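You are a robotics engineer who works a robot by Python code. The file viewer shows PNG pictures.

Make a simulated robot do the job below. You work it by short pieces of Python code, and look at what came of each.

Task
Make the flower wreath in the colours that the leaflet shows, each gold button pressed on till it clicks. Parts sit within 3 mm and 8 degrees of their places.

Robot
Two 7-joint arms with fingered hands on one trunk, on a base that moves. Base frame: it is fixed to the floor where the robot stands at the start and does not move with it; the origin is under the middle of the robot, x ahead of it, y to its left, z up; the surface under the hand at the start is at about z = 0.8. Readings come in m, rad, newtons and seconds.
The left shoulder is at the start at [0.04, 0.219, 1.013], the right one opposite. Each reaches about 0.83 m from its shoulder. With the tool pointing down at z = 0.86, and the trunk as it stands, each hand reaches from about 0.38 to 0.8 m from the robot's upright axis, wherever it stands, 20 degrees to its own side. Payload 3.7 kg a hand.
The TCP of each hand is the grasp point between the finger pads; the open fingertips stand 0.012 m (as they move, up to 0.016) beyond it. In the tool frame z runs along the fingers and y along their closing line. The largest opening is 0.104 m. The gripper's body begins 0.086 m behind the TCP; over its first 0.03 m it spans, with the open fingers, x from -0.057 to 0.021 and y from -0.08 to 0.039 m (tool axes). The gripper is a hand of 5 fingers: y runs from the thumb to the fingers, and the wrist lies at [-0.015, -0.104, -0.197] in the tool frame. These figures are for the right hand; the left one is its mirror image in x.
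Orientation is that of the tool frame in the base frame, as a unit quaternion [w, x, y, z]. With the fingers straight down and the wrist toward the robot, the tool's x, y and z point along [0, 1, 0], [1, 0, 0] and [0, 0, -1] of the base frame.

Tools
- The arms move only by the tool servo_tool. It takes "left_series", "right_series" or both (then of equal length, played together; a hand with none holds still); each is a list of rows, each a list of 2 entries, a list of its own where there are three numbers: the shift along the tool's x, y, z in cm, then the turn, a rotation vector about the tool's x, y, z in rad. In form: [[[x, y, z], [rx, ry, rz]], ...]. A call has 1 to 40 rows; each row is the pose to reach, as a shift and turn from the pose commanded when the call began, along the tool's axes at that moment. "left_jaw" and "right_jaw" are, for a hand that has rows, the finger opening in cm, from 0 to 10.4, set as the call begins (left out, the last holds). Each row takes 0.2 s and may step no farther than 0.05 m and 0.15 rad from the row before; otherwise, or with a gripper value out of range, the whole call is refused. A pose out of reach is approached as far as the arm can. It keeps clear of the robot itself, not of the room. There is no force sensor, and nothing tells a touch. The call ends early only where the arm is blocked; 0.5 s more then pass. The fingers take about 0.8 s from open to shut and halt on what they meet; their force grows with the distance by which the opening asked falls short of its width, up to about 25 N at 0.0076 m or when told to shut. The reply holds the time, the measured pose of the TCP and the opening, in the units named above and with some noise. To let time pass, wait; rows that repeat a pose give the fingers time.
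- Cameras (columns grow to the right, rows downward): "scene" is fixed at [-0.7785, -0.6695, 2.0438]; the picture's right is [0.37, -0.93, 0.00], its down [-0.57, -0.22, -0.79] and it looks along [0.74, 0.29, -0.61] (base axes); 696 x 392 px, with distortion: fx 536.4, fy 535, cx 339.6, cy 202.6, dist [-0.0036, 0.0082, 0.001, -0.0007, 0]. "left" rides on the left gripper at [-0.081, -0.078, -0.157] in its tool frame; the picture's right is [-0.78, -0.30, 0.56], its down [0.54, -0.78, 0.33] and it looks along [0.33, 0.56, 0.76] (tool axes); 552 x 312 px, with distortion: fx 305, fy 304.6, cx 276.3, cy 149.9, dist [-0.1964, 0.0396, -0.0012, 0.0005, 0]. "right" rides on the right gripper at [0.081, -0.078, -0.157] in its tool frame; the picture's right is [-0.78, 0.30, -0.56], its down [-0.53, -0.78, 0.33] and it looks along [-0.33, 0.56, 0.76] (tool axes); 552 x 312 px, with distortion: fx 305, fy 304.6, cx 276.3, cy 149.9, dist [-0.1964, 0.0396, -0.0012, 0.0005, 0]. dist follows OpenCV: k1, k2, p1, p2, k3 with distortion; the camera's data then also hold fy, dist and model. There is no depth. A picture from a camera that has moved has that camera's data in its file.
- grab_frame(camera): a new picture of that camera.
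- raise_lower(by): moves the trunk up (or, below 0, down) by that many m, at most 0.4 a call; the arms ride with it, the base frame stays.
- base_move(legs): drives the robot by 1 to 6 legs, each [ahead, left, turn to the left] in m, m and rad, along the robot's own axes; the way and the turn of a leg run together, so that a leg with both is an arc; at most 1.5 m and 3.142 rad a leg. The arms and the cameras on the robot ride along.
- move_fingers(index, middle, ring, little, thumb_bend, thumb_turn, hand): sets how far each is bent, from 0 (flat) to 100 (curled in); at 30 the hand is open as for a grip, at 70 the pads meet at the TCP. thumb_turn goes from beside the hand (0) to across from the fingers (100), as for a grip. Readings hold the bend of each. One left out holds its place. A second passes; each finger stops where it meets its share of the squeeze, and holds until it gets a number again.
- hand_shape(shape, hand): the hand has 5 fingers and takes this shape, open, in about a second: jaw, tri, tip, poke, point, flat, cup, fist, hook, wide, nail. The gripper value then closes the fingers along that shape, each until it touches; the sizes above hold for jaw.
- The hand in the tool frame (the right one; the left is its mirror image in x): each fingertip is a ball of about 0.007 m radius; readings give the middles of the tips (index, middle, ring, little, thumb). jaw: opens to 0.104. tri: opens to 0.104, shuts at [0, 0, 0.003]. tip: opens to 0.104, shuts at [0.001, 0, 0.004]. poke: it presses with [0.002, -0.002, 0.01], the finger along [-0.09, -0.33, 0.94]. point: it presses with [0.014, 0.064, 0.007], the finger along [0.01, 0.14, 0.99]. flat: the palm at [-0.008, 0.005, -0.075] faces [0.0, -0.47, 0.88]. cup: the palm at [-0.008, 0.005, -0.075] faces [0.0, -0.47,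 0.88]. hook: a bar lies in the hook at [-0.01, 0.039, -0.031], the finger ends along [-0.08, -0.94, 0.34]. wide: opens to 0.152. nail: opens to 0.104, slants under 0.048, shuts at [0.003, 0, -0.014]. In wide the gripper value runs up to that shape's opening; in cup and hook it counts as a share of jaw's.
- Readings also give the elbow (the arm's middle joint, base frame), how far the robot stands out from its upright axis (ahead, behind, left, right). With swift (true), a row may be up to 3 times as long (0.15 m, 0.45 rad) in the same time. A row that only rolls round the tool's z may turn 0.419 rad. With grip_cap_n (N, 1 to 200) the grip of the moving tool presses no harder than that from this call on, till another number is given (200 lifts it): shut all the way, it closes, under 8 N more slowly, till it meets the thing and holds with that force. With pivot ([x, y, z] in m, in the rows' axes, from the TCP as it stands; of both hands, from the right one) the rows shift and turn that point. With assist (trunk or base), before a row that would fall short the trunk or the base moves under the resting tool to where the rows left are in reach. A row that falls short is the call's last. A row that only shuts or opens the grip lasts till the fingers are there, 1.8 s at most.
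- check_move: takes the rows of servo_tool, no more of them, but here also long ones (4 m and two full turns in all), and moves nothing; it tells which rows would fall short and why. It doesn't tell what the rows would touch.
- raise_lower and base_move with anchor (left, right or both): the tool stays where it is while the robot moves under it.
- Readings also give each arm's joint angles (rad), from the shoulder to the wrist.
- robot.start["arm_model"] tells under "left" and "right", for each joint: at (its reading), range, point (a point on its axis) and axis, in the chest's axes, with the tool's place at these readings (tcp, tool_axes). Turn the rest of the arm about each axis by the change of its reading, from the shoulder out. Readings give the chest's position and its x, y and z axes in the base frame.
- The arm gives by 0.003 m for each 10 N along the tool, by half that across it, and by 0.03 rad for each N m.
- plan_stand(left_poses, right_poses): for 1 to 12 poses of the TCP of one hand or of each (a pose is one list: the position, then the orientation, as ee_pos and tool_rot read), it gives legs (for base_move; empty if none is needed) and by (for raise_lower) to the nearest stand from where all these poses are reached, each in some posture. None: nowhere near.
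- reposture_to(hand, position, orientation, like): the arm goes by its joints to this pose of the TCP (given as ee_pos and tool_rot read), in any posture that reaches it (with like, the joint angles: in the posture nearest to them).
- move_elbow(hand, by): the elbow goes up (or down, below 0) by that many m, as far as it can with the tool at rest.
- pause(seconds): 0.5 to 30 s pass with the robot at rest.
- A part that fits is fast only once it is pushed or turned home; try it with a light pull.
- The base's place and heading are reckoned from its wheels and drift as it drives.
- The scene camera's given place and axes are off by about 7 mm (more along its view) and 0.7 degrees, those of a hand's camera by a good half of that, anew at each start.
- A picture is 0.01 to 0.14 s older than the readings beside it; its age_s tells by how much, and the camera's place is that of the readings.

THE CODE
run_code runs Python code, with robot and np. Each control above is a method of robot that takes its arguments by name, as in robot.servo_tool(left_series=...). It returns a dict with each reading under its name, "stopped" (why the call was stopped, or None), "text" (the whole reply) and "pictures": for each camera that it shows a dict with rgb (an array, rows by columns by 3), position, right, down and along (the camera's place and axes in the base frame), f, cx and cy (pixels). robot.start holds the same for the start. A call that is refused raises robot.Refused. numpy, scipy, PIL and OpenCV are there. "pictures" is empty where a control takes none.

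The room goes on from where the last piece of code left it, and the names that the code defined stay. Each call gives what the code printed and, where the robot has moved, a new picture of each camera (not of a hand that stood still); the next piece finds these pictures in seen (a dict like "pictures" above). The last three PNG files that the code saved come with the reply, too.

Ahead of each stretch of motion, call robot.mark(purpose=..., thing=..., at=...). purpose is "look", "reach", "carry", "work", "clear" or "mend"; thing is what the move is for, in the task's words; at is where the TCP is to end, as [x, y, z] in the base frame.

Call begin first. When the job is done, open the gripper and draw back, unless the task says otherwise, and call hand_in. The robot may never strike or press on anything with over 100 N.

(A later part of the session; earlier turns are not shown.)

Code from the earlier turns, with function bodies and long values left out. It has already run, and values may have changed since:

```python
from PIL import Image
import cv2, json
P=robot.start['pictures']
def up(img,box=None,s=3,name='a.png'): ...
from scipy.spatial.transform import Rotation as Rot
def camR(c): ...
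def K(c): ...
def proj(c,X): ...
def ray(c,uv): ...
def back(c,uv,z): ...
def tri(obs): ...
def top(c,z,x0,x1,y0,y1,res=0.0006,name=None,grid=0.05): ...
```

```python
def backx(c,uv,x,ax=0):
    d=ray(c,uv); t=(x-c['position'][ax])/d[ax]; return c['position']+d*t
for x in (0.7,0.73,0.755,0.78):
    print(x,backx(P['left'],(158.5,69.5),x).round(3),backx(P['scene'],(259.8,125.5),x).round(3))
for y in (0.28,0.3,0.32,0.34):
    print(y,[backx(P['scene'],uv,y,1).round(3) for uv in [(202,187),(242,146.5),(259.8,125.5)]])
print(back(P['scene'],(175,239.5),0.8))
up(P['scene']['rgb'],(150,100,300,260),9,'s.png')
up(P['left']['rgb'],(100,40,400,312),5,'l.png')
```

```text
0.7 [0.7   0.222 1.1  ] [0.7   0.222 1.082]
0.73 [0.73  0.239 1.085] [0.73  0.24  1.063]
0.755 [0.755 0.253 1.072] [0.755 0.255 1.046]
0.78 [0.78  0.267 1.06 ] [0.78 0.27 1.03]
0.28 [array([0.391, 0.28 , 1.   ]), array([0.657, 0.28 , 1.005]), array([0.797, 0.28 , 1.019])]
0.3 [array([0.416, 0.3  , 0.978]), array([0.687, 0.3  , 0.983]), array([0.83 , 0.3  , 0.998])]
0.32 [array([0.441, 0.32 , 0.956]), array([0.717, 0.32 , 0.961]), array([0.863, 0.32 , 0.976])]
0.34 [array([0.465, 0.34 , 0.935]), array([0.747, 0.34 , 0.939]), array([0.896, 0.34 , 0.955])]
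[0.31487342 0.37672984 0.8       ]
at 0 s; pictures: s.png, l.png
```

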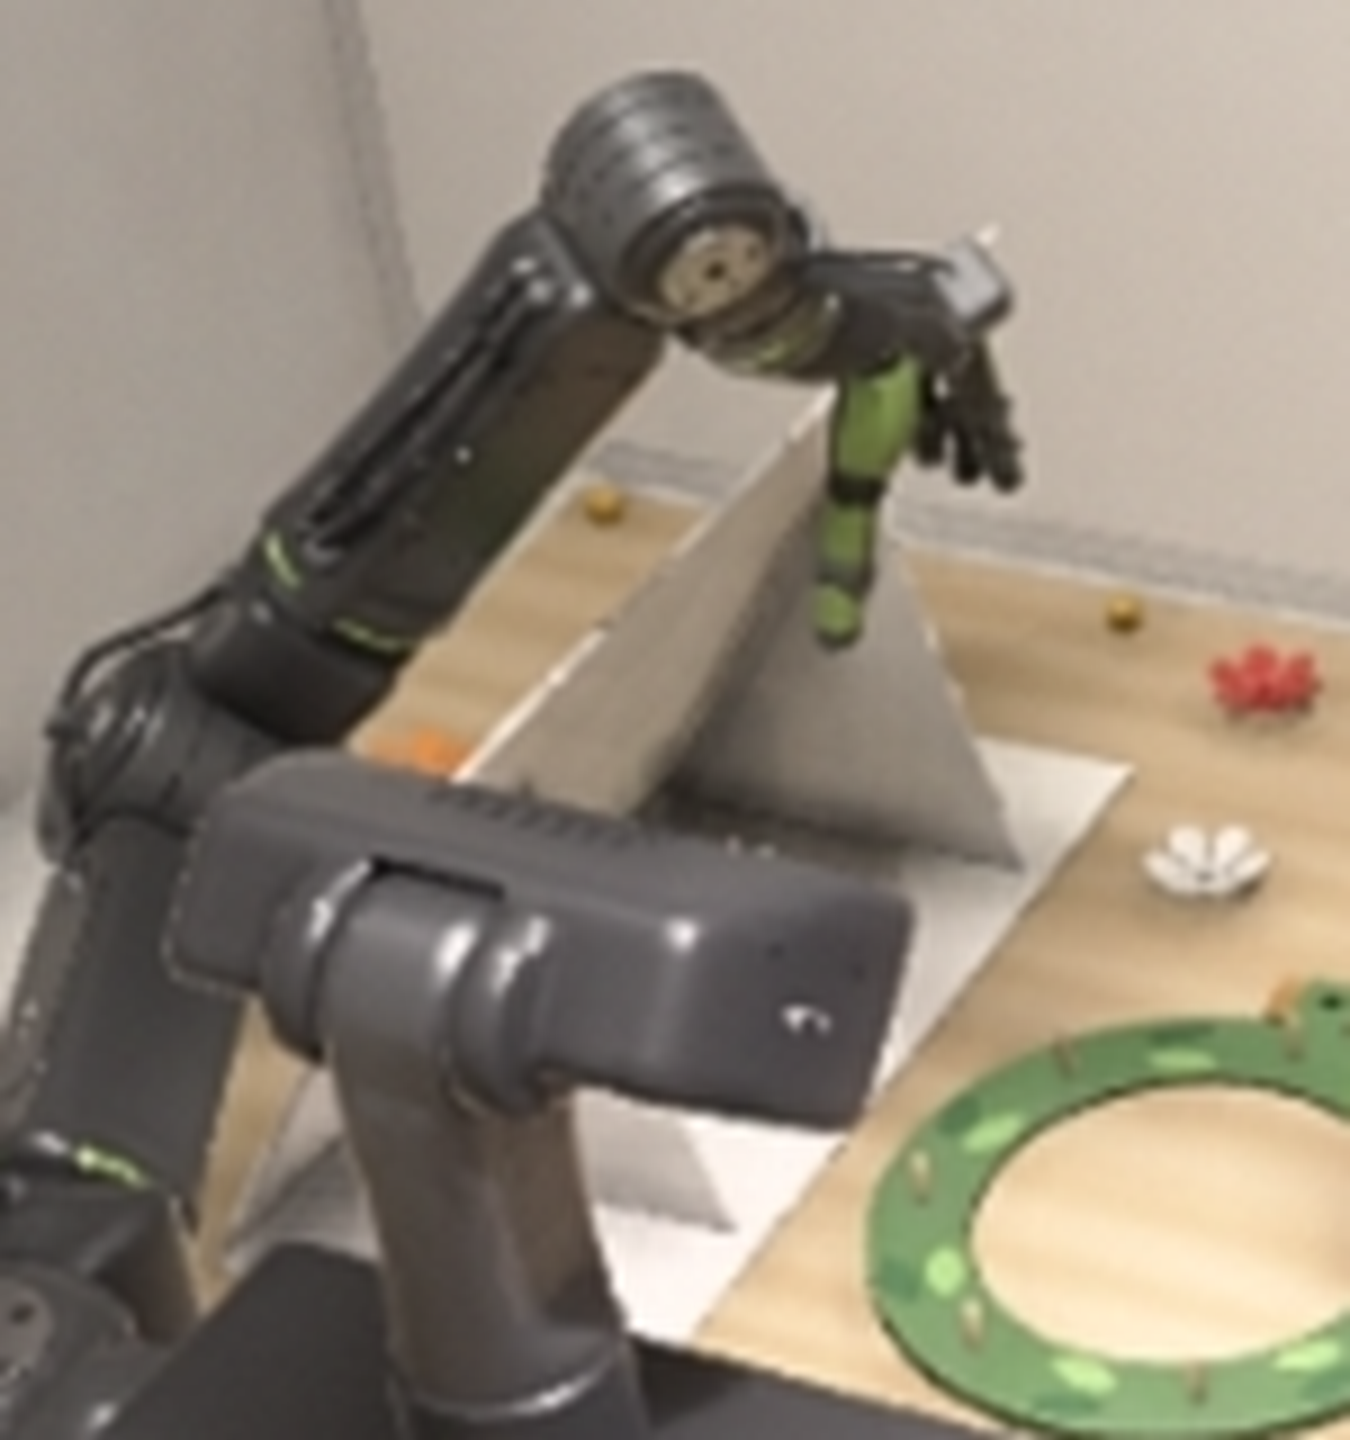

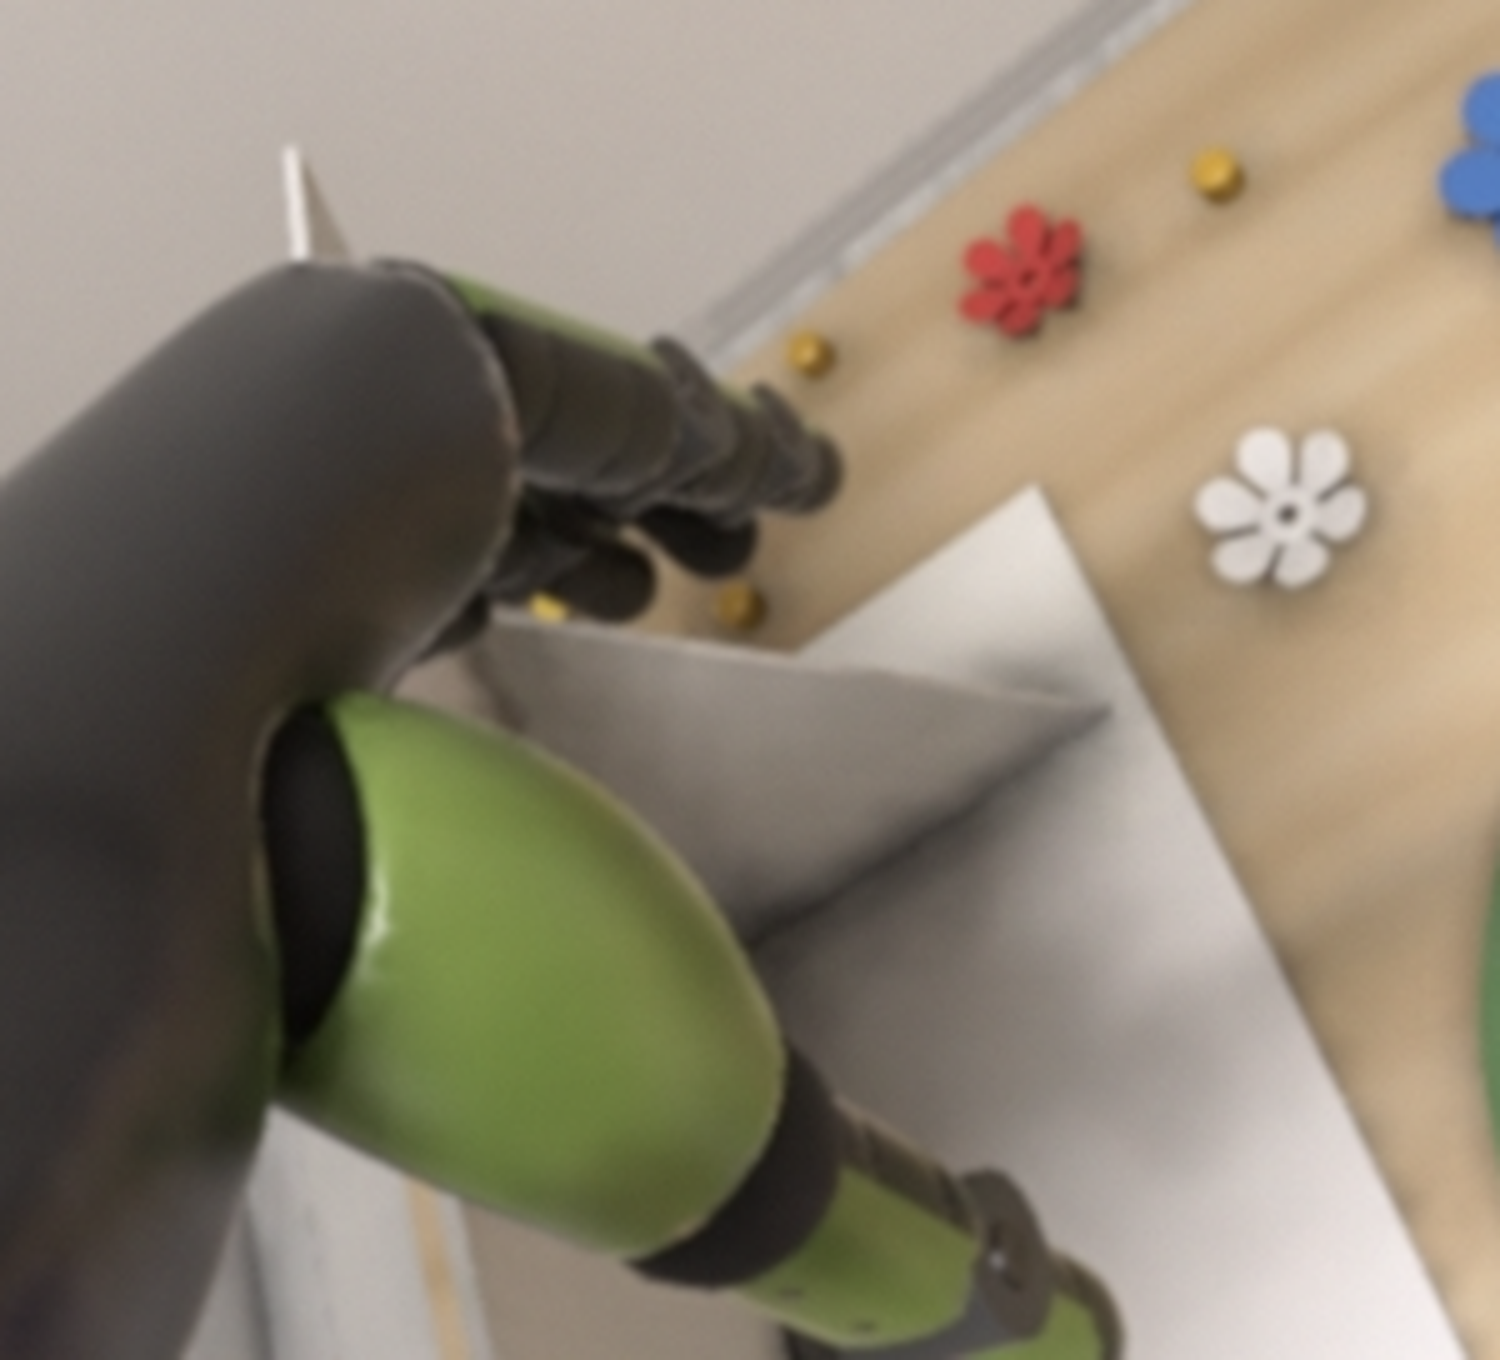

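```python
from scipy.optimize import least_squares
from scipy.spatial.transform import Slerp
AM=robot.start['arm_model']
def q2R(q): return Rot.from_quat([q[1],q[2],q[3],q[0]]).as_matrix()
def R2q(R): q=Rot.from_matrix(R).as_quat(); return [q[3],q[0],q[1],q[2]]
RD=np.array([[0,1,0],[1,0,0],[0,0,-1.]]).T
def Rz(a): return Rot.from_euler('z',a,degrees=True).as_matrix()
def Ry(a): return Rot.from_euler('y',a,degrees=True).as_matrix()
def Rx(a): return Rot.from_euler('x',a,degrees=True).as_matrix()
def fk(h,q,chest=np.array([0,0,1.013]),Rc=np.eye(3)):
    m=AM[h]; R=np.eye(3); t=np.zeros(3); pts=[]
    for i in range(7):
        p=np.array(m['point'][i]); pts.append(R@p+t)
        Ri=Rot.from_rotvec(np.array(m['axis'][i])*(q[i]-m['at'][i])).as_matrix()
        t=t+R@(p-Ri@p); R=R@Ri
    return Rc@(R@np.array(m['tcp'])+t)+chest, Rc@R@np.array(m['tool_axes']).T, np.array(pts)@Rc.T+chest
def ik(h,p,R,q0,chest=np.array([0,0,1.013]),Rc=np.eye(3),w=0.003):
    rg=np.array(AM[h]['range']); q0=np.clip(q0,rg[:,0]+1e-3,rg[:,1]-1e-3)
    def f(q):
        a,b,_=fk(h,q,chest,Rc)
        return np.r_[a-p,0.3*Rot.from_matrix(b@R.T).as_rotvec(),w*(q-q0)]
    s=least_squares(f,q0,bounds=(rg[:,0],rg[:,1]))
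    return s.x,np.linalg.norm(s.fun[:6])
st=robot.start
def toolpose(r,h): return np.array(r[h+'_ee_pos']),q2R(r[h+'_tool_rot'])
CAM={}
for h in ('left','right'):
    p,R=toolpose(st,h); c=P[h]
    CAM[h]=(R.T@(c['position']-p), camR(c)@R)
    print(h,CAM[h])
def simcam(h,p,R):
    c=dict(P[h]); c['position']=p+R@CAM[h][0]; M=CAM[h][1]@R.T
    c['right'],c['down'],c['along']=M; return c
LF=np.array([[0.755,0.255,1.06],[0.32,0.245,1.06],[0.32,0.377,0.8],[0.755,0.39,0.8]])
tiles=[]
cands=[((0.47,0.47,1.10),-90,0),((0.47,0.46,1.12),-80,20),((0.55,0.47,1.12),-95,20),((0.58,0.47,1.12),-110,25),((0.5,0.45,1.15),-70,25),((0.52,0.44,1.14),-90,30)]
for p,yaw,tilt in cands:
    p=np.array(p); R=Rz(yaw)@Ry(-tilt)@RD
    c=simcam('left',p,R); im=P['left']['rgb'].copy()
    for a,b in zip(LF,np.roll(LF,1,0)):
        uv=proj(c,np.linspace(a,b,30))
        for u in uv: cv2.circle(im,tuple(np.clip(u,-999,999).astype(int).tolist()),2,(255,0,0),-1)
    for X in [(0.62,0.5,0.8),(0.83,0.53,0.8),(0.35,0.5,0.8)]:
        cv2.circle(im,tuple(np.clip(proj(c,X),-999,999).astype(int).tolist()),5,(0,0,255),-1)
    q,e=ik('left',p,R,np.array(st['left_joint angles']),np.array([0,0,1.133]))
    print(p,yaw,tilt,c['position'].round(3),q.round(2),round(e,4),fk('left',q,np.array([0,0,1.133]))[2][[3,5]].round(3).tolist())
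    tiles.append(im)
Image.fromarray(np.vstack([np.hstack(tiles[:3]),np.hstack(tiles[3:])])).save('t.png')
print(robot.plan_stand(right_poses=[[0.86,-0.22,0.81]+R2q(RD),[0.45,0.0,0.83]+R2q(RD)])['text'])
```

```text
left (array([-0.07912332, -0.07752332, -0.15777875]), array([[-0.77561152, -0.29451152,  0.55821473],
       [ 0.53426983, -0.77713017,  0.33234417],
       [ 0.3359762 ,  0.5560762 ,  0.76023978]]))
right (array([ 0.0827, -0.0771, -0.1569]), array([[-0.7761,  0.2968, -0.5564],
       [-0.5351, -0.7769,  0.3318],
       [-0.3338,  0.5552,  0.7618]]))
[0.47 0.47 1.1 ] -90 0 [0.391 0.548 1.258] [ 1.97  0.94 -1.7   0.63  2.23 -2.01 -1.65] 0.0009 [[0.226, 0.464, 1.21], [0.484, 0.574, 1.297]]
[0.47 0.46 1.12] -80 20 [0.37  0.571 1.242] [ 1.79  1.01 -1.3   0.56  2.31 -2.01 -1.44] 0.0011 [[0.218, 0.478, 1.179], [0.455, 0.625, 1.27]]
[0.55 0.47 1.12] -95 20 [0.482 0.603 1.242] [ 1.94  0.78 -2.11  0.32  2.86 -2.01 -1.81] 0.0754 [[0.263, 0.431, 1.209], [0.505, 0.588, 1.263]]
[0.58 0.47 1.12] -110 25 [0.552 0.626 1.23 ] [ 1.93  0.78 -2.09  0.43  2.86 -2.01 -1.92] 0.1336 [[0.263, 0.431, 1.207], [0.523, 0.561, 1.249]]
[0.5  0.45 1.15] -70 25 [0.379 0.552 1.26 ] [ 1.6   0.9  -0.53  0.56  1.81 -2.01 -1.21] 0.0004 [[0.242, 0.462, 1.158], [0.453, 0.622, 1.285]]
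[0.52 0.44 1.14] -90 30 [0.441 0.586 1.238] [ 1.89  0.87 -1.84  0.39  2.86 -2.01 -1.61] 0.044 [[0.249, 0.449, 1.198], [0.492, 0.602, 1.254]]
legs: [[0.0, -0.15, 0.0], [0.0, 0.0, 1.047]]
by: 0.0
at 0 s; pictures: scene, t.png
```

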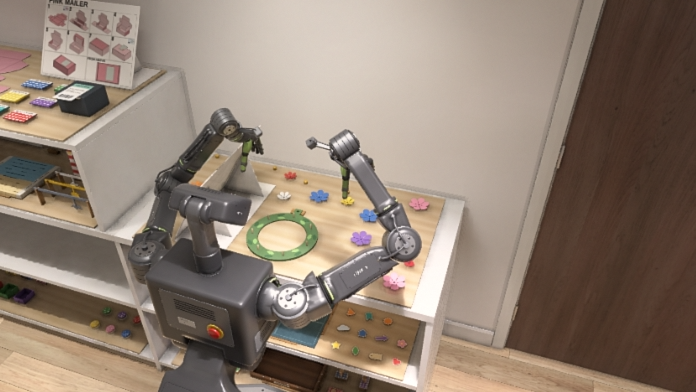

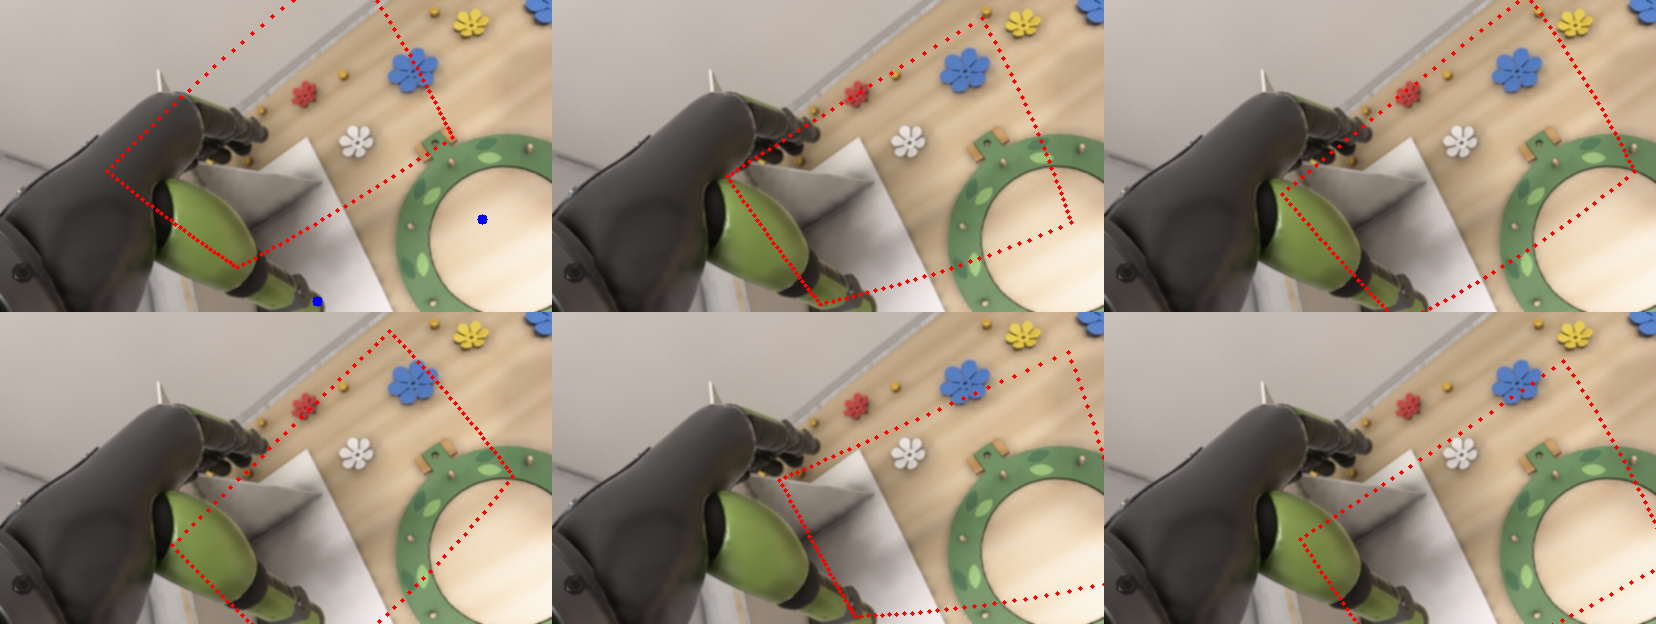

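```python
import time
L=[robot.grab_frame(camera='right') for i in range(8)]
print(L[0]['text']); print(L[0].keys())
for r in L:
    c=r['pictures']['right']
    print(r.get('time_s'),r.get('right_ee_pos'),r.get('right_tool_rot'),c['position'],c['along'],c['age_s'])
```

```text
taken
dict_keys(['stopped', 'text', 'taken', 'pictures'])
None None None [ 0.3577 -0.1481  1.2881] [ 0.5552 -0.3338 -0.7618] 0.044
None None None [ 0.3577 -0.1481  1.2881] [ 0.5552 -0.3338 -0.7618] 0.044
None None None [ 0.3577 -0.1481  1.2881] [ 0.5552 -0.3338 -0.7618] 0.044
None None None [ 0.3577 -0.1481  1.2881] [ 0.5552 -0.3338 -0.7618] 0.044
None None None [ 0.3577 -0.1481  1.2881] [ 0.5552 -0.3338 -0.7618] 0.044
None None None [ 0.3577 -0.1481  1.2881] [ 0.5552 -0.3338 -0.7618] 0.044
None None None [ 0.3577 -0.1481  1.2881] [ 0.5552 -0.3338 -0.7618] 0.044
None None None [ 0.3577 -0.1481  1.2881] [ 0.5552 -0.3338 -0.7618] 0.044
at 0 s; pictures: none, as the robot has not moved
```

```python
print([np.abs(r['pictures']['right']['rgb'].astype(int)-L[0]['pictures']['right']['rgb']).mean() for r in L])
print(st['left_ee_pos'],st['left_tool_rot'],st['left_joint angles'])
for h in ('left','right'):
    a,b,_=fk(h,st[h+'_joint angles'],np.array(st['chest position']),np.array(st['chest axes']).T); print(a,R2q(b))
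CMD={h:(np.array(st[h+'_ee_pos']),RD.copy()) for h in ('left','right')}
LAST={'r':st}
def path(p0,R0,wps,v=0.04,w=0.13,smooth=True):
    """waypoints (p,R) -> list of poses; step<=v m, <=w rad"""
    out=[]
    for wp in wps:
        p,R=np.array(wp[0],float),wp[1]
        vv=wp[2] if len(wp)>2 else v
        rv=Rot.from_matrix(R@R0.T).as_rotvec()
        n=max(1,int(np.ceil(max(np.linalg.norm(p-p0)/vv,np.linalg.norm(rv)/w)-1e-6)))
        for i in range(1,n+1):
            s=i/n; out.append((p0+(p-p0)*s,Rot.from_rotvec(rv*s).as_matrix()@R0))
        p0,R0=p,R
    return out
def rows(p0,R0,poses):
    return [[(R0.T@(p-p0)*100).round(4).tolist(),Rot.from_matrix(R0.T@R).as_rotvec().round(5).tolist()] for p,R in poses]
p0=CMD['left'][0]; 
ps=path(p0,RD,[(p0+[0,0,0.08],RD),((0.50,0.33,1.14),Rz(-40)@Ry(-12)@RD),((0.47,0.46,1.12),Rz(-80)@Ry(-20)@RD)])
r=robot.check_move(left_series=rows(p0,RD,ps)); print(r)
```

```text
[np.float64(0.0), np.float64(7.500882571534746), np.float64(2.3137386968908706), np.float64(3.003596091911309), np.float64(10.766718537098972), np.float64(0.8049400780379041), np.float64(1.6269877214170692), np.float64(2.882426374953549)]
[0.5393, 0.1665, 1.061] [0.0, 0.707, 0.707, -0.001] [1.611, 0.457, -0.744, 1.539, 0.955, -2.004, 0.712]
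[0.53857234 0.16708601 1.06187095] [np.float64(-0.0007045462708399017), np.float64(0.7067502085543624), np.float64(0.7074628123697728), np.float64(-0.0001242447944623082)]
[ 0.43196827 -0.23069188  1.13223637] [np.float64(0.0001104529336476803), np.float64(0.7067257805294935), np.float64(0.7074875670775411), np.float64(3.695713123364267e-05)]
{'stopped': None, 'text': 'left hand would fall short: row 13, 14 (row 13: joint 6 at its end (1 is at the shoulder); short by 0.008 m and 0.052 rad; the last pose is in reach with the trunk moved by 0.1 m; with assist the robot looks for a place from which the rows are in reach)\nleft fingertips at the last pose, as now bent (base frame): [[0.474, 0.405, 1.137], [0.491, 0.407, 1.136], [0.508, 0.41, 1.141], [0.521, 0.422, 1.157], [0.461, 0.515, 1.098]]', 'left hand would fall short': 'row 13, 14 (row 13: joint 6 at its end (1 is at the shoulder); short by 0.008 m and 0.052 rad; the last pose is in reach with the trunk moved by 0.1 m; with assist the robot looks for a place from which the rows are in reach)', 'left fingertips at the last pose, as now bent (base frame)': [[0.474, 0.405, 1.137], [0.491, 0.407, 1.136], [0.508, 0.41, 1.141], [0.521, 0.422, 1.157], [0.461, 0.515, 1.098]], 'pictures': {}}
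at 0 s; pictures: scene
```

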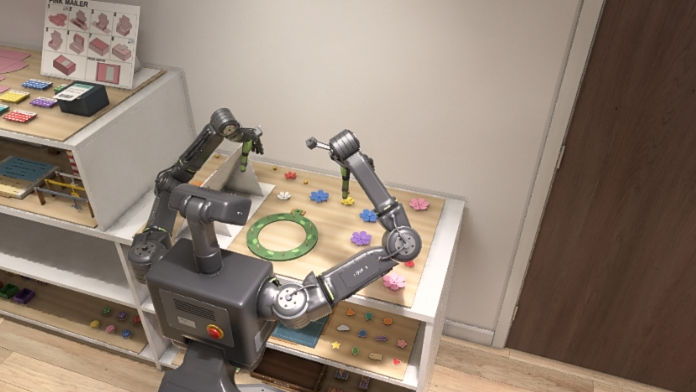

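```python
LOG=[]
def note(r):
    LAST['r']=r; LOG.append(r); return r
def brief(r,hs=('left','right')):
    print('t',r.get('time_s'),'stopped',r.get('stopped'),'base',r.get('robot x, y, heading'),'chest',r.get('chest position'))
    for h in hs:
        if h+'_ee_pos' not in r: continue
        p,R=toolpose(r,h)
        print(' ',h,p,'err mm',((p-CMD[h][0])*1000).round(1),'rot err',Rot.from_matrix(R@CMD[h][1].T).as_rotvec().round(3),'w',r[h+'_gripper_width'],'elbow',r[h+'_elbow'],'q',r[h+'_joint angles'])
def move(h,wps,jaw=None,v=0.04,w=0.13,check=False,show=True,**kw):
    p0,R0=CMD[h]; ps=path(p0,R0,wps,v,w)
    a={h+'_series':rows(p0,R0,ps)}
    if check:
        r=robot.check_move(**a); print(len(ps),'rows;',r['text']); return r
    if jaw is not None: a[h+'_jaw']=jaw
    r=note(robot.servo_tool(**a,**kw)); CMD[h]=(ps[-1][0].copy(),ps[-1][1].copy())
    if show: brief(r,(h,))
    return r
def avg(cam,n=6):
    L=[robot.grab_frame(camera=cam)['pictures'][cam] for i in range(n)]
    c=dict(L[-1]); c['rgb']=np.mean([l['rgb'] for l in L],0).round().astype(np.uint8); return c
A0={k:avg(k) for k in ('left','right','scene')}
robot.mark(purpose='look',thing='leaflet',at=[0.47,0.46,1.12])
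r=note(robot.raise_lower(by=0.15))
for h in CMD: CMD[h]=(CMD[h][0]+[0,0,0.15],CMD[h][1])
brief(r)
A1={k:avg(k) for k in ('left','right')}
W=[((0.50,0.33,1.18),Rz(-40)@Ry(-12)@RD),((0.47,0.46,1.12),Rz(-80)@Ry(-20)@RD)]
rr=move('left',W,check=True)
if 'short' not in rr['text']:
    r=move('left',W); print(r['text'])
    A2=avg('left'); up(A2['rgb'],None,3,'l.png')
```

```text
t 2.5 stopped None base [-0.0015, 0.001, 0.003] chest [0.0039, 0.0007, 1.1617]
  left [0.5405 0.1663 1.2093] err mm [ 1.2 -0.2 -1.7] rot err [0.001 0.001 0.   ] w 0.1037 elbow [0.3299, 0.3465, 1.1895] q [1.611, 0.457, -0.742, 1.541, 0.955, -2.005, 0.712]
  right [ 0.4354 -0.2302  1.2806] err mm [ 0.6  0.6 -0.6] rot err [0.    0.003 0.   ] w 0.1036 elbow [0.2497, -0.4323, 1.2675] q [1.984, 0.792, -0.979, 1.723, -1.681, 2.012, -2.285]
12 rows; every row is in reach
left fingertips at the last pose, as now bent (base frame): [[0.474, 0.405, 1.137], [0.491, 0.407, 1.137], [0.508, 0.41, 1.141], [0.521, 0.422, 1.158], [0.461, 0.515, 1.098]]
t 6.3 stopped None base [-0.0015, 0.001, 0.003] chest [0.0026, 0.0003, 1.1638]
  left [0.4707 0.4598 1.1188] err mm [ 0.7 -0.2 -1.2] rot err [-0.002  0.     0.002] w 0.1037 elbow [0.2146, 0.4862, 1.1753] q [1.573, 1.04, -0.967, 0.667, 2.157, -2.002, -1.407]
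time_s: 6.3
left_ee_pos: [0.4707, 0.4598, 1.1188]
left_tool_rot: [0.174, 0.981, 0.087, 0.015]
left_gripper_width: 0.1037
left_shape: jaw
left_bend: [30.0, 30.0, 30.0, 30.0, 30.0, 97.0]
left_fingertips: [[-0.0057, 0.0578, 0.0034], [0.0112, 0.0594, 0.0045], [0.0286, 0.06, 0.0001], [0.0431, 0.0571, -0.0187], [0.0001, -0.0595, 0.0018]]
left_joint angles: [1.573, 1.04, -0.967, 0.667, 2.157, -2.002, -1.407]
left_elbow: [0.2146, 0.4862, 1.1753]
right_ee_pos: [0.4356, -0.2285, 1.2814]
right_tool_rot: [-0.001, 0.707, 0.707, -0.001]
right_gripper_width: 0.1036
right_shape: jaw
right_bend: [30.0, 30.0, 30.0, 30.0, 30.0, 97.0]
right_fingertips: [[0.0065, 0.0581, 0.003], [-0.0106, 0.0589, 0.004], [-0.0278, 0.0587, -0.0001], [-0.0431, 0.0567, -0.0191], [-0.0005, -0.0584, 0.0026]]
right_joint angles: [1.981, 0.794, -0.981, 1.726, -1.681, 2.007, -2.283]
right_elbow: [0.248, -0.4334, 1.2685]
left joints allow a turn about the tool's z of: [0.0, -3.84]
trunk travel left (down, up): [-0.4, 0.071]
robot x, y, heading: [-0.0015, 0.001, 0.003]
stands out: [0.531, 0.342, 0.682, 0.511]
chest position: [0.0026, 0.0003, 1.1638]
chest axes: [[1.0, 0.0, -0.0021], [0.0, 1.0, -0.0009], [0.0021, 0.0009, 1.0]]
at 6 s; pictures: scene, right, left, l.png
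```

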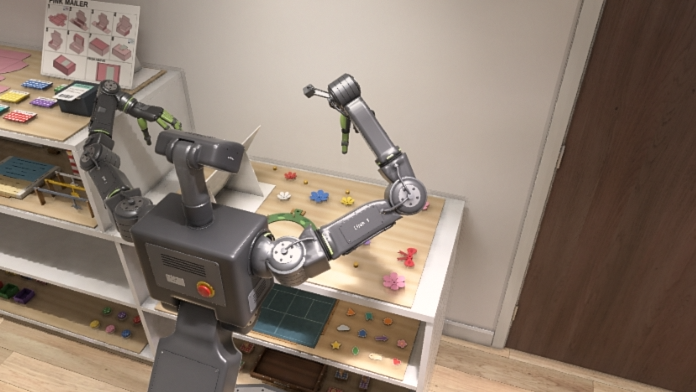

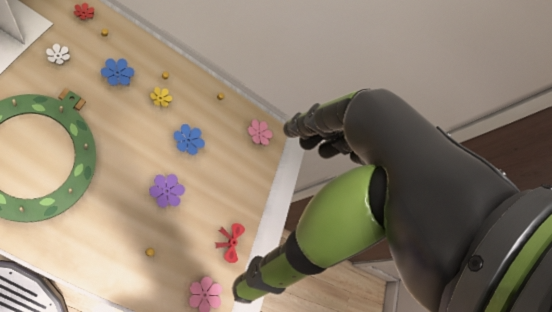

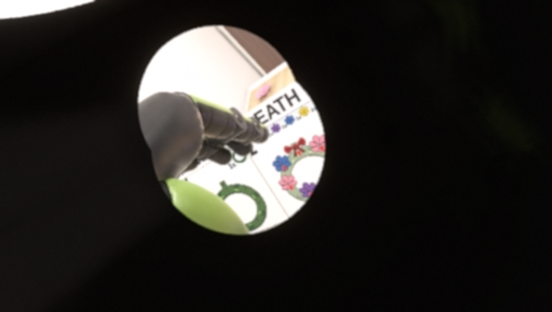

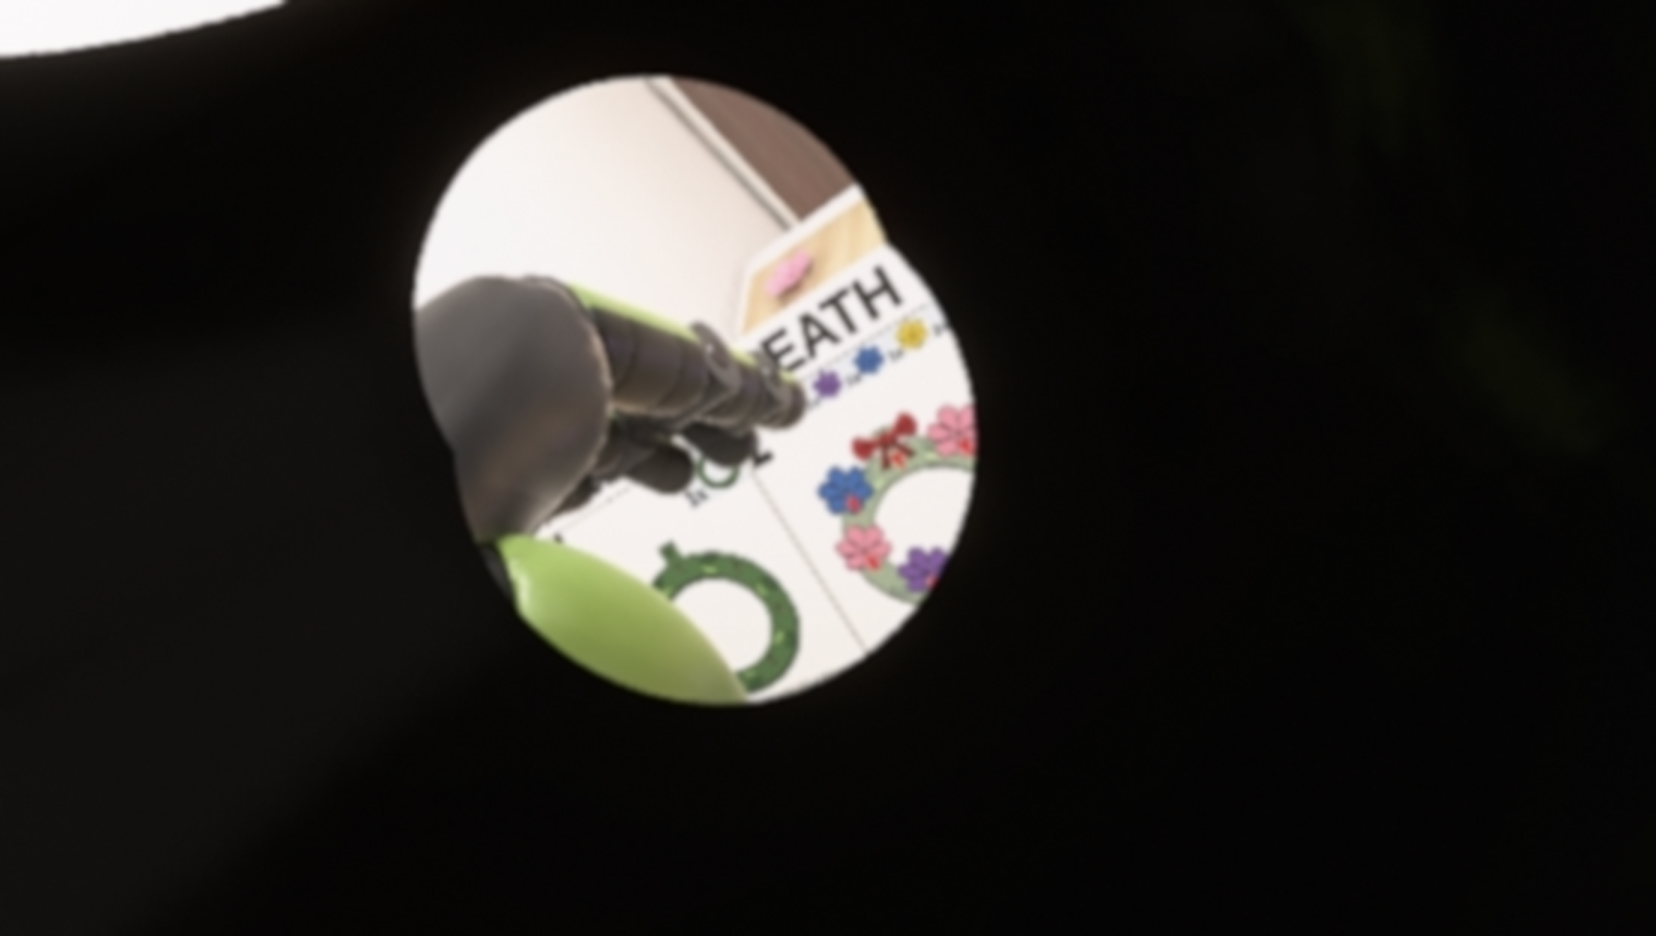

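```python
r=LAST['r']; ch=np.array(r['chest position']); Rc=np.array(r['chest axes']).T
q0=np.array(r['left_joint angles'])
def segd(p,a,b):
    t=np.clip((p-a)@(b-a)/((b-a)@(b-a)),0,1); return np.linalg.norm(p-a-t*(b-a))
def armclear(h,q,ch,targets):
    p,R,pts=fk(h,q,ch); cp=p+R@CAM[h][0]
    d=min(segd(cp+(np.array(T)-cp)*s,pts[4],pts[5]) for T in targets for s in np.linspace(0,0.5,8))
    return d
print(fk('left',q0,ch)[2].round(3), armclear('left',q0,ch,LF), A2['position'])
mask=np.zeros((312,552),np.uint8)
cv2.fillPoly(mask,[np.array([(0,215),(100,135),(160,92),(190,95),(268,130),(250,156),(200,166),(180,180),(235,205),(258,250),(325,295),(325,312),(0,312)])],1)
G=np.array([LF[0]*(1-a)*(1-b)+LF[1]*a*(1-b)+LF[2]*a*b+LF[3]*(1-a)*b for a in np.linspace(0.03,.97,9) for b in np.linspace(0.08,.97,6)])
def vis(c):
    uv=proj(c,G); ok=(uv[:,0]>2)&(uv[:,0]<549)&(uv[:,1]>2)&(uv[:,1]<309)
    u=np.clip(uv,0,[551,311]).astype(int); return (ok&(mask[u[:,1],u[:,0]]==0)).mean()
res=[]
rng=np.random.default_rng(0)
for i in range(500):
    p=np.array([rng.uniform(.38,.56),rng.uniform(.40,.55),rng.uniform(1.0,1.16)]); yaw=rng.uniform(-95,-30); tilt=rng.uniform(0,45); roll=rng.uniform(-35,35)
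    R=Rz(yaw)@Ry(-tilt)@Rx(roll)@RD
    c=simcam('left',p,R); vv=vis(c)
    if vv<0.85 or c['position'][1]<0.5: continue
    q,e=ik('left',p,R,q0,ch)
    if e>0.002: continue
    pts=fk('left',q,ch)[2]
    res.append((round(armclear('left',q,ch,LF),3),round(vv,2),p.round(3),round(yaw),round(tilt),round(roll),c['position'].round(3),q.round(2),pts[3].round(2),pts[5].round(2)))
res.sort(key=lambda x:-x[0])
for x in res[:15]: print(x)
```

```text
[[0.041 0.151 1.164]
 [0.041 0.22  1.164]
 [0.089 0.302 1.165]
 [0.216 0.485 1.176]
 [0.289 0.542 1.201]
 [0.455 0.625 1.271]
 [0.463 0.58  1.241]] 0.013788294663923862 [0.3685 0.5728 1.241 ]
(np.float64(0.095), np.float64(0.94), array([0.382, 0.462, 1.036]), -56, 38, 17, array([0.203, 0.51 , 1.089]), array([ 1.68,  1.91, -1.76,  1.7 ,  2.86, -0.94, -1.75]), array([-0.05,  0.53,  1.15]), array([0.23, 0.6 , 1.12]))
(np.float64(0.093), np.float64(0.94), array([0.397, 0.451, 1.03 ]), -47, 29, 0, array([0.24 , 0.501, 1.13 ]), array([ 1.44,  1.79, -1.51,  1.64,  2.7 , -0.98, -1.36]), array([-0.01,  0.53,  1.17]), array([0.28, 0.6 , 1.15]))
(np.float64(0.092), np.float64(0.87), array([0.389, 0.462, 1.109]), -36, 43, -8, array([0.218, 0.518, 1.18 ]), array([ 1.66,  1.86, -1.57,  1.62,  2.86, -1.02, -1.26]), array([-0.03,  0.53,  1.16]), array([0.25, 0.62, 1.18]))
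(np.float64(0.092), np.float64(0.94), array([0.394, 0.445, 1.063]), -70, 35, 28, array([0.218, 0.512, 1.104]), array([ 1.62,  1.86, -1.64,  1.69,  2.85, -1.01, -1.84]), array([-0.03,  0.53,  1.16]), array([0.26, 0.6 , 1.15]))
(np.float64(0.09), np.float64(1.0), array([0.41 , 0.52 , 1.102]), -33, 16, -5, array([0.273, 0.532, 1.237]), array([ 1.46,  1.65, -1.15,  1.38,  2.27, -1.29, -0.83]), array([0.03, 0.54, 1.17]), array([0.3 , 0.63, 1.26]))
(np.float64(0.089), np.float64(0.85), array([0.458, 0.428, 1.088]), -81, 28, 34, array([0.29 , 0.513, 1.129]), array([ 1.36,  1.61, -1.29,  1.52,  2.75, -1.08, -1.84]), array([0.05, 0.54, 1.17]), array([0.34, 0.58, 1.19]))
(np.float64(0.088), np.float64(0.93), array([0.381, 0.514, 1.1  ]), -33, 42, -5, array([0.206, 0.553, 1.171]), array([ 1.64,  1.88, -1.58,  1.49,  2.86, -1.07, -1.32]), array([-0.04,  0.53,  1.16]), array([0.23, 0.66, 1.18]))
(np.float64(0.087), np.float64(0.96), array([0.431, 0.51 , 1.091]), -37, 20, -7, array([0.29 , 0.538, 1.22 ]), array([ 1.4 ,  1.59, -1.16,  1.31,  2.37, -1.27, -0.94]), array([0.05, 0.54, 1.17]), array([0.32, 0.64, 1.24]))
(np.float64(0.087), np.float64(0.89), array([0.433, 0.509, 1.11 ]), -35, 34, -8, array([0.271, 0.553, 1.204]), array([ 1.42,  1.66, -1.28,  1.31,  2.7 , -1.15, -1.14]), array([0.03, 0.54, 1.17]), array([0.3 , 0.66, 1.21]))
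(np.float64(0.085), np.float64(0.91), array([0.388, 0.467, 1.056]), -48, 18, -1, array([0.249, 0.508, 1.183]), array([ 1.43,  1.73, -1.31,  1.57,  2.43, -1.2 , -1.1 ]), array([0.01, 0.54, 1.17]), array([0.3 , 0.6 , 1.21]))
(np.float64(0.084), np.float64(0.87), array([0.465, 0.449, 1.117]), -40, 15, -24, array([0.368, 0.52 , 1.269]), array([ 1.46,  1.25, -1.01,  1.02,  2.26, -1.63, -0.68]), array([0.16, 0.52, 1.16]), array([0.41, 0.61, 1.26]))
(np.float64(0.084), np.float64(0.96), array([0.469, 0.465, 1.096]), -40, 13, -16, array([0.361, 0.514, 1.248]), array([ 1.42,  1.31, -1.03,  1.1 ,  2.19, -1.53, -0.75]), array([0.14, 0.52, 1.16]), array([0.4 , 0.61, 1.25]))
(np.float64(0.081), np.float64(0.89), array([0.453, 0.53 , 1.07 ]), -38, 26, -5, array([0.302, 0.566, 1.184]), array([ 1.31,  1.54, -1.17,  1.15,  2.52, -1.25, -1.15]), array([0.07, 0.54, 1.16]), array([0.33, 0.67, 1.2 ]))
(np.float64(0.08), np.float64(0.89), array([0.461, 0.466, 1.037]), -49, 38, -3, array([0.302, 0.541, 1.116]), array([ 0.63,  1.51, -0.69,  1.25,  2.86, -1.18, -1.49]), array([0.07, 0.54, 1.15]), array([0.35, 0.64, 1.13]))
(np.float64(0.077), np.float64(0.85), array([0.461, 0.518, 1.147]), -36, 36, -12, array([0.304, 0.58 , 1.24 ]), array([ 1.36,  1.46, -1.02,  1.01,  2.59, -1.39, -1.04]), array([0.1 , 0.53, 1.16]), array([0.34, 0.68, 1.24]))
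at 6 s; pictures: none, as the robot has not moved
```

```python
Rv=Rz(-44)@Ry(-15)@Rx(-12)@RD
W=[((0.465,0.465,1.085),Rv)]
q,e=ik('left',np.array(W[0][0]),Rv,q0,ch); print(q.round(2),e,armclear('left',q,ch,LF),fk('left',q,ch)[2].round(2),vis(simcam('left',np.array(W[0][0]),Rv)))
robot.mark(purpose='look',thing='leaflet',at=list(W[0][0]))
rr=move('left',W,check=True)
if 'short' not in rr['text']:
    r=move('left',W)
    A2=avg('left',10); up(A2['rgb'],None,3,'l.png')
```

```text
[ 1.38  1.35 -1.04  1.16  2.24 -1.48 -0.86] 9.16999759894198e-05 0.08070051500979077 [[0.04 0.15 1.16]
 [0.04 0.22 1.16]
 [0.06 0.31 1.16]
 [0.13 0.53 1.16]
 [0.21 0.57 1.18]
 [0.4  0.61 1.24]
 [0.42 0.57 1.21]] 0.9444444444444444
5 rows; every row is in reach
left fingertips at the last pose, as now bent (base frame): [[0.502, 0.422, 1.099], [0.515, 0.432, 1.094], [0.527, 0.444, 1.095], [0.535, 0.462, 1.109], [0.425, 0.505, 1.068]]
t 7.8 stopped None base [-0.0015, 0.001, 0.003] chest [0.0022, 0.0005, 1.1638]
  left [0.4661 0.4653 1.0838] err mm [ 1.1  0.3 -1.2] rot err [0.003 0.002 0.   ] w 0.1037 elbow [0.1259, 0.5213, 1.1571] q [1.318, 1.344, -0.948, 1.162, 2.21, -1.489, -0.848]
at 8 s; pictures: scene, left, l.png
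```

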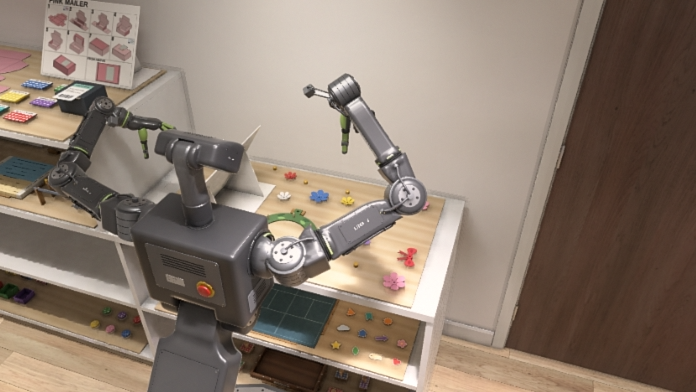

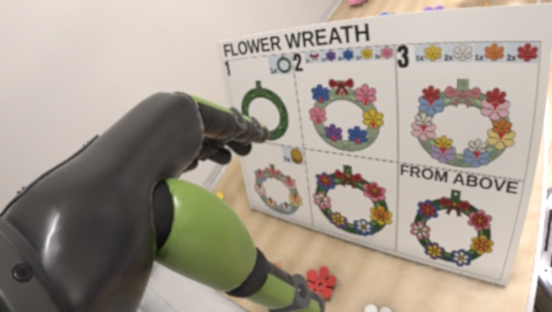

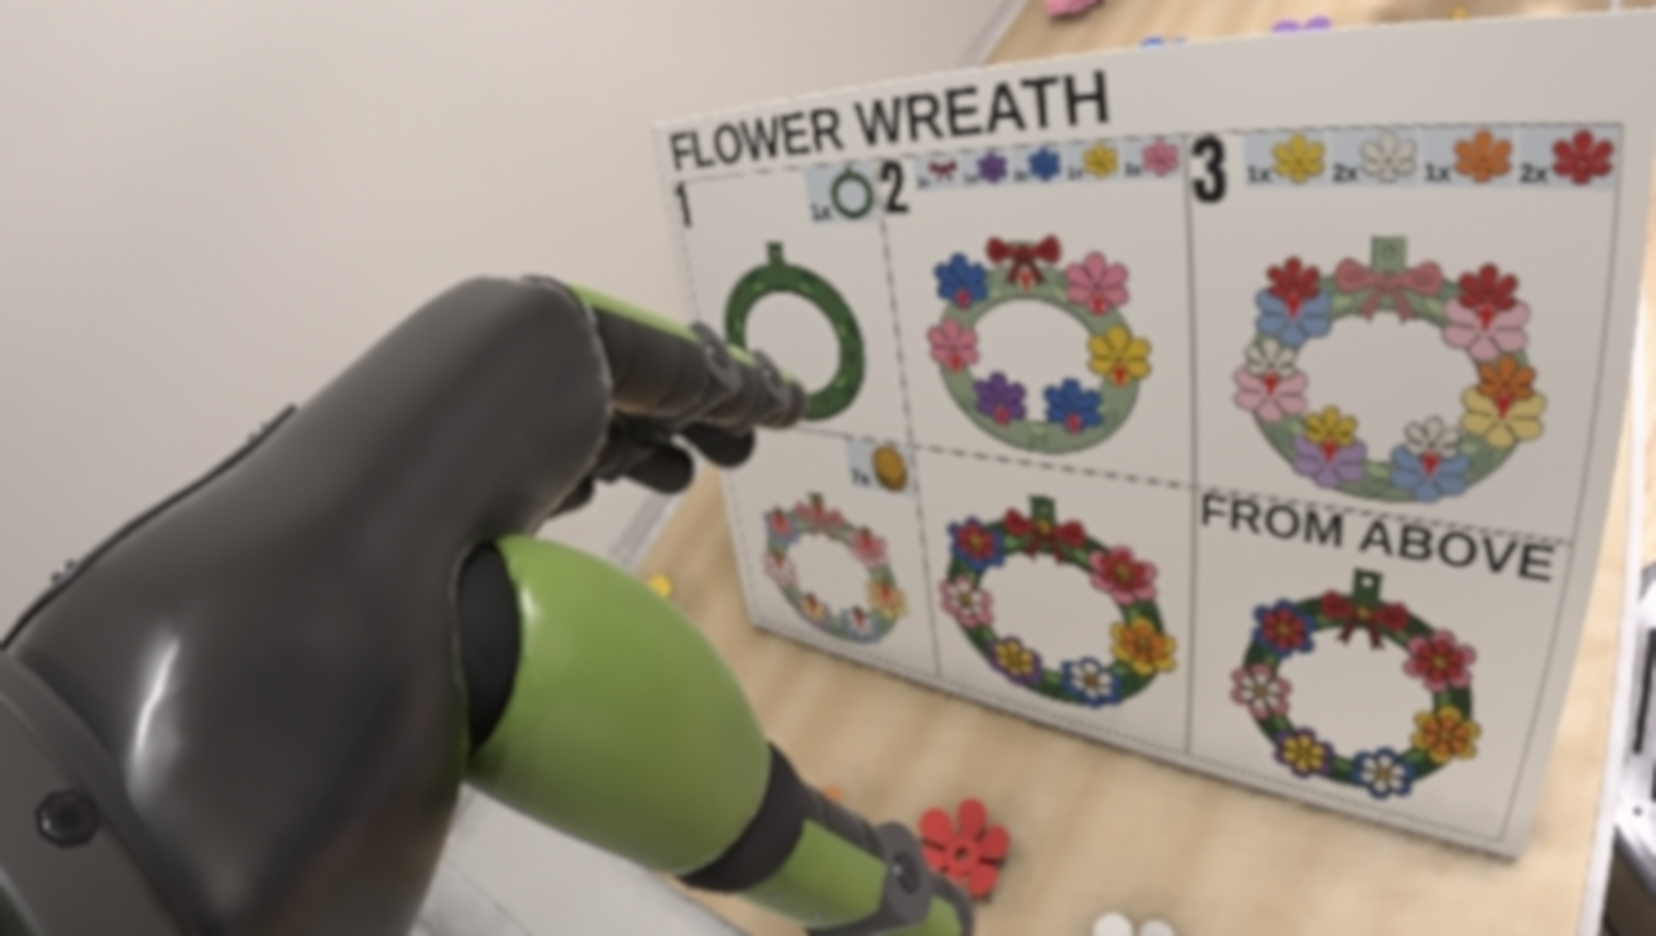

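```python
A2=avg('left',16)
c=A2
pts=np.array([(690,182),(1621,124),(1503,840),(765,618)])/3-.33
un=cv2.undistortPointsIter(pts.reshape(-1,1,2),K(c),np.array(c['dist']),None,None,(3,100,1e-9)).reshape(-1,2)
Wd,Hd=1650,1000
H=cv2.getPerspectiveTransform(np.float32([[30,100],[Wd-30,100],[Wd-30,Hd-30],[30,Hd-30]]),np.float32(un))
gx,gy=np.meshgrid(np.arange(Wd),np.arange(Hd)); g=np.stack([gx,gy,np.ones_like(gx)],-1)@H.T; g=g/g[...,2:]
uv=proj(c,c['position']+g@camR(c)).astype(np.float32)
im=cv2.remap(c['rgb'],uv[...,0],uv[...,1],cv2.INTER_CUBIC).astype(float)
im=np.clip(im*2.2-1.2*cv2.GaussianBlur(im,(0,0),5),0,255).astype(np.uint8)
Image.fromarray(im).save('leaf.png')
top(A2,0.80,0.2,0.95,0.25,0.7,0.0007,'l.png')
A3=avg('right',8)
top(A3,0.80,0.15,0.92,-0.55,0.4,0.0007,'r.png')
```

```text
at 8 s; pictures: leaf.png, l.png, r.png
```

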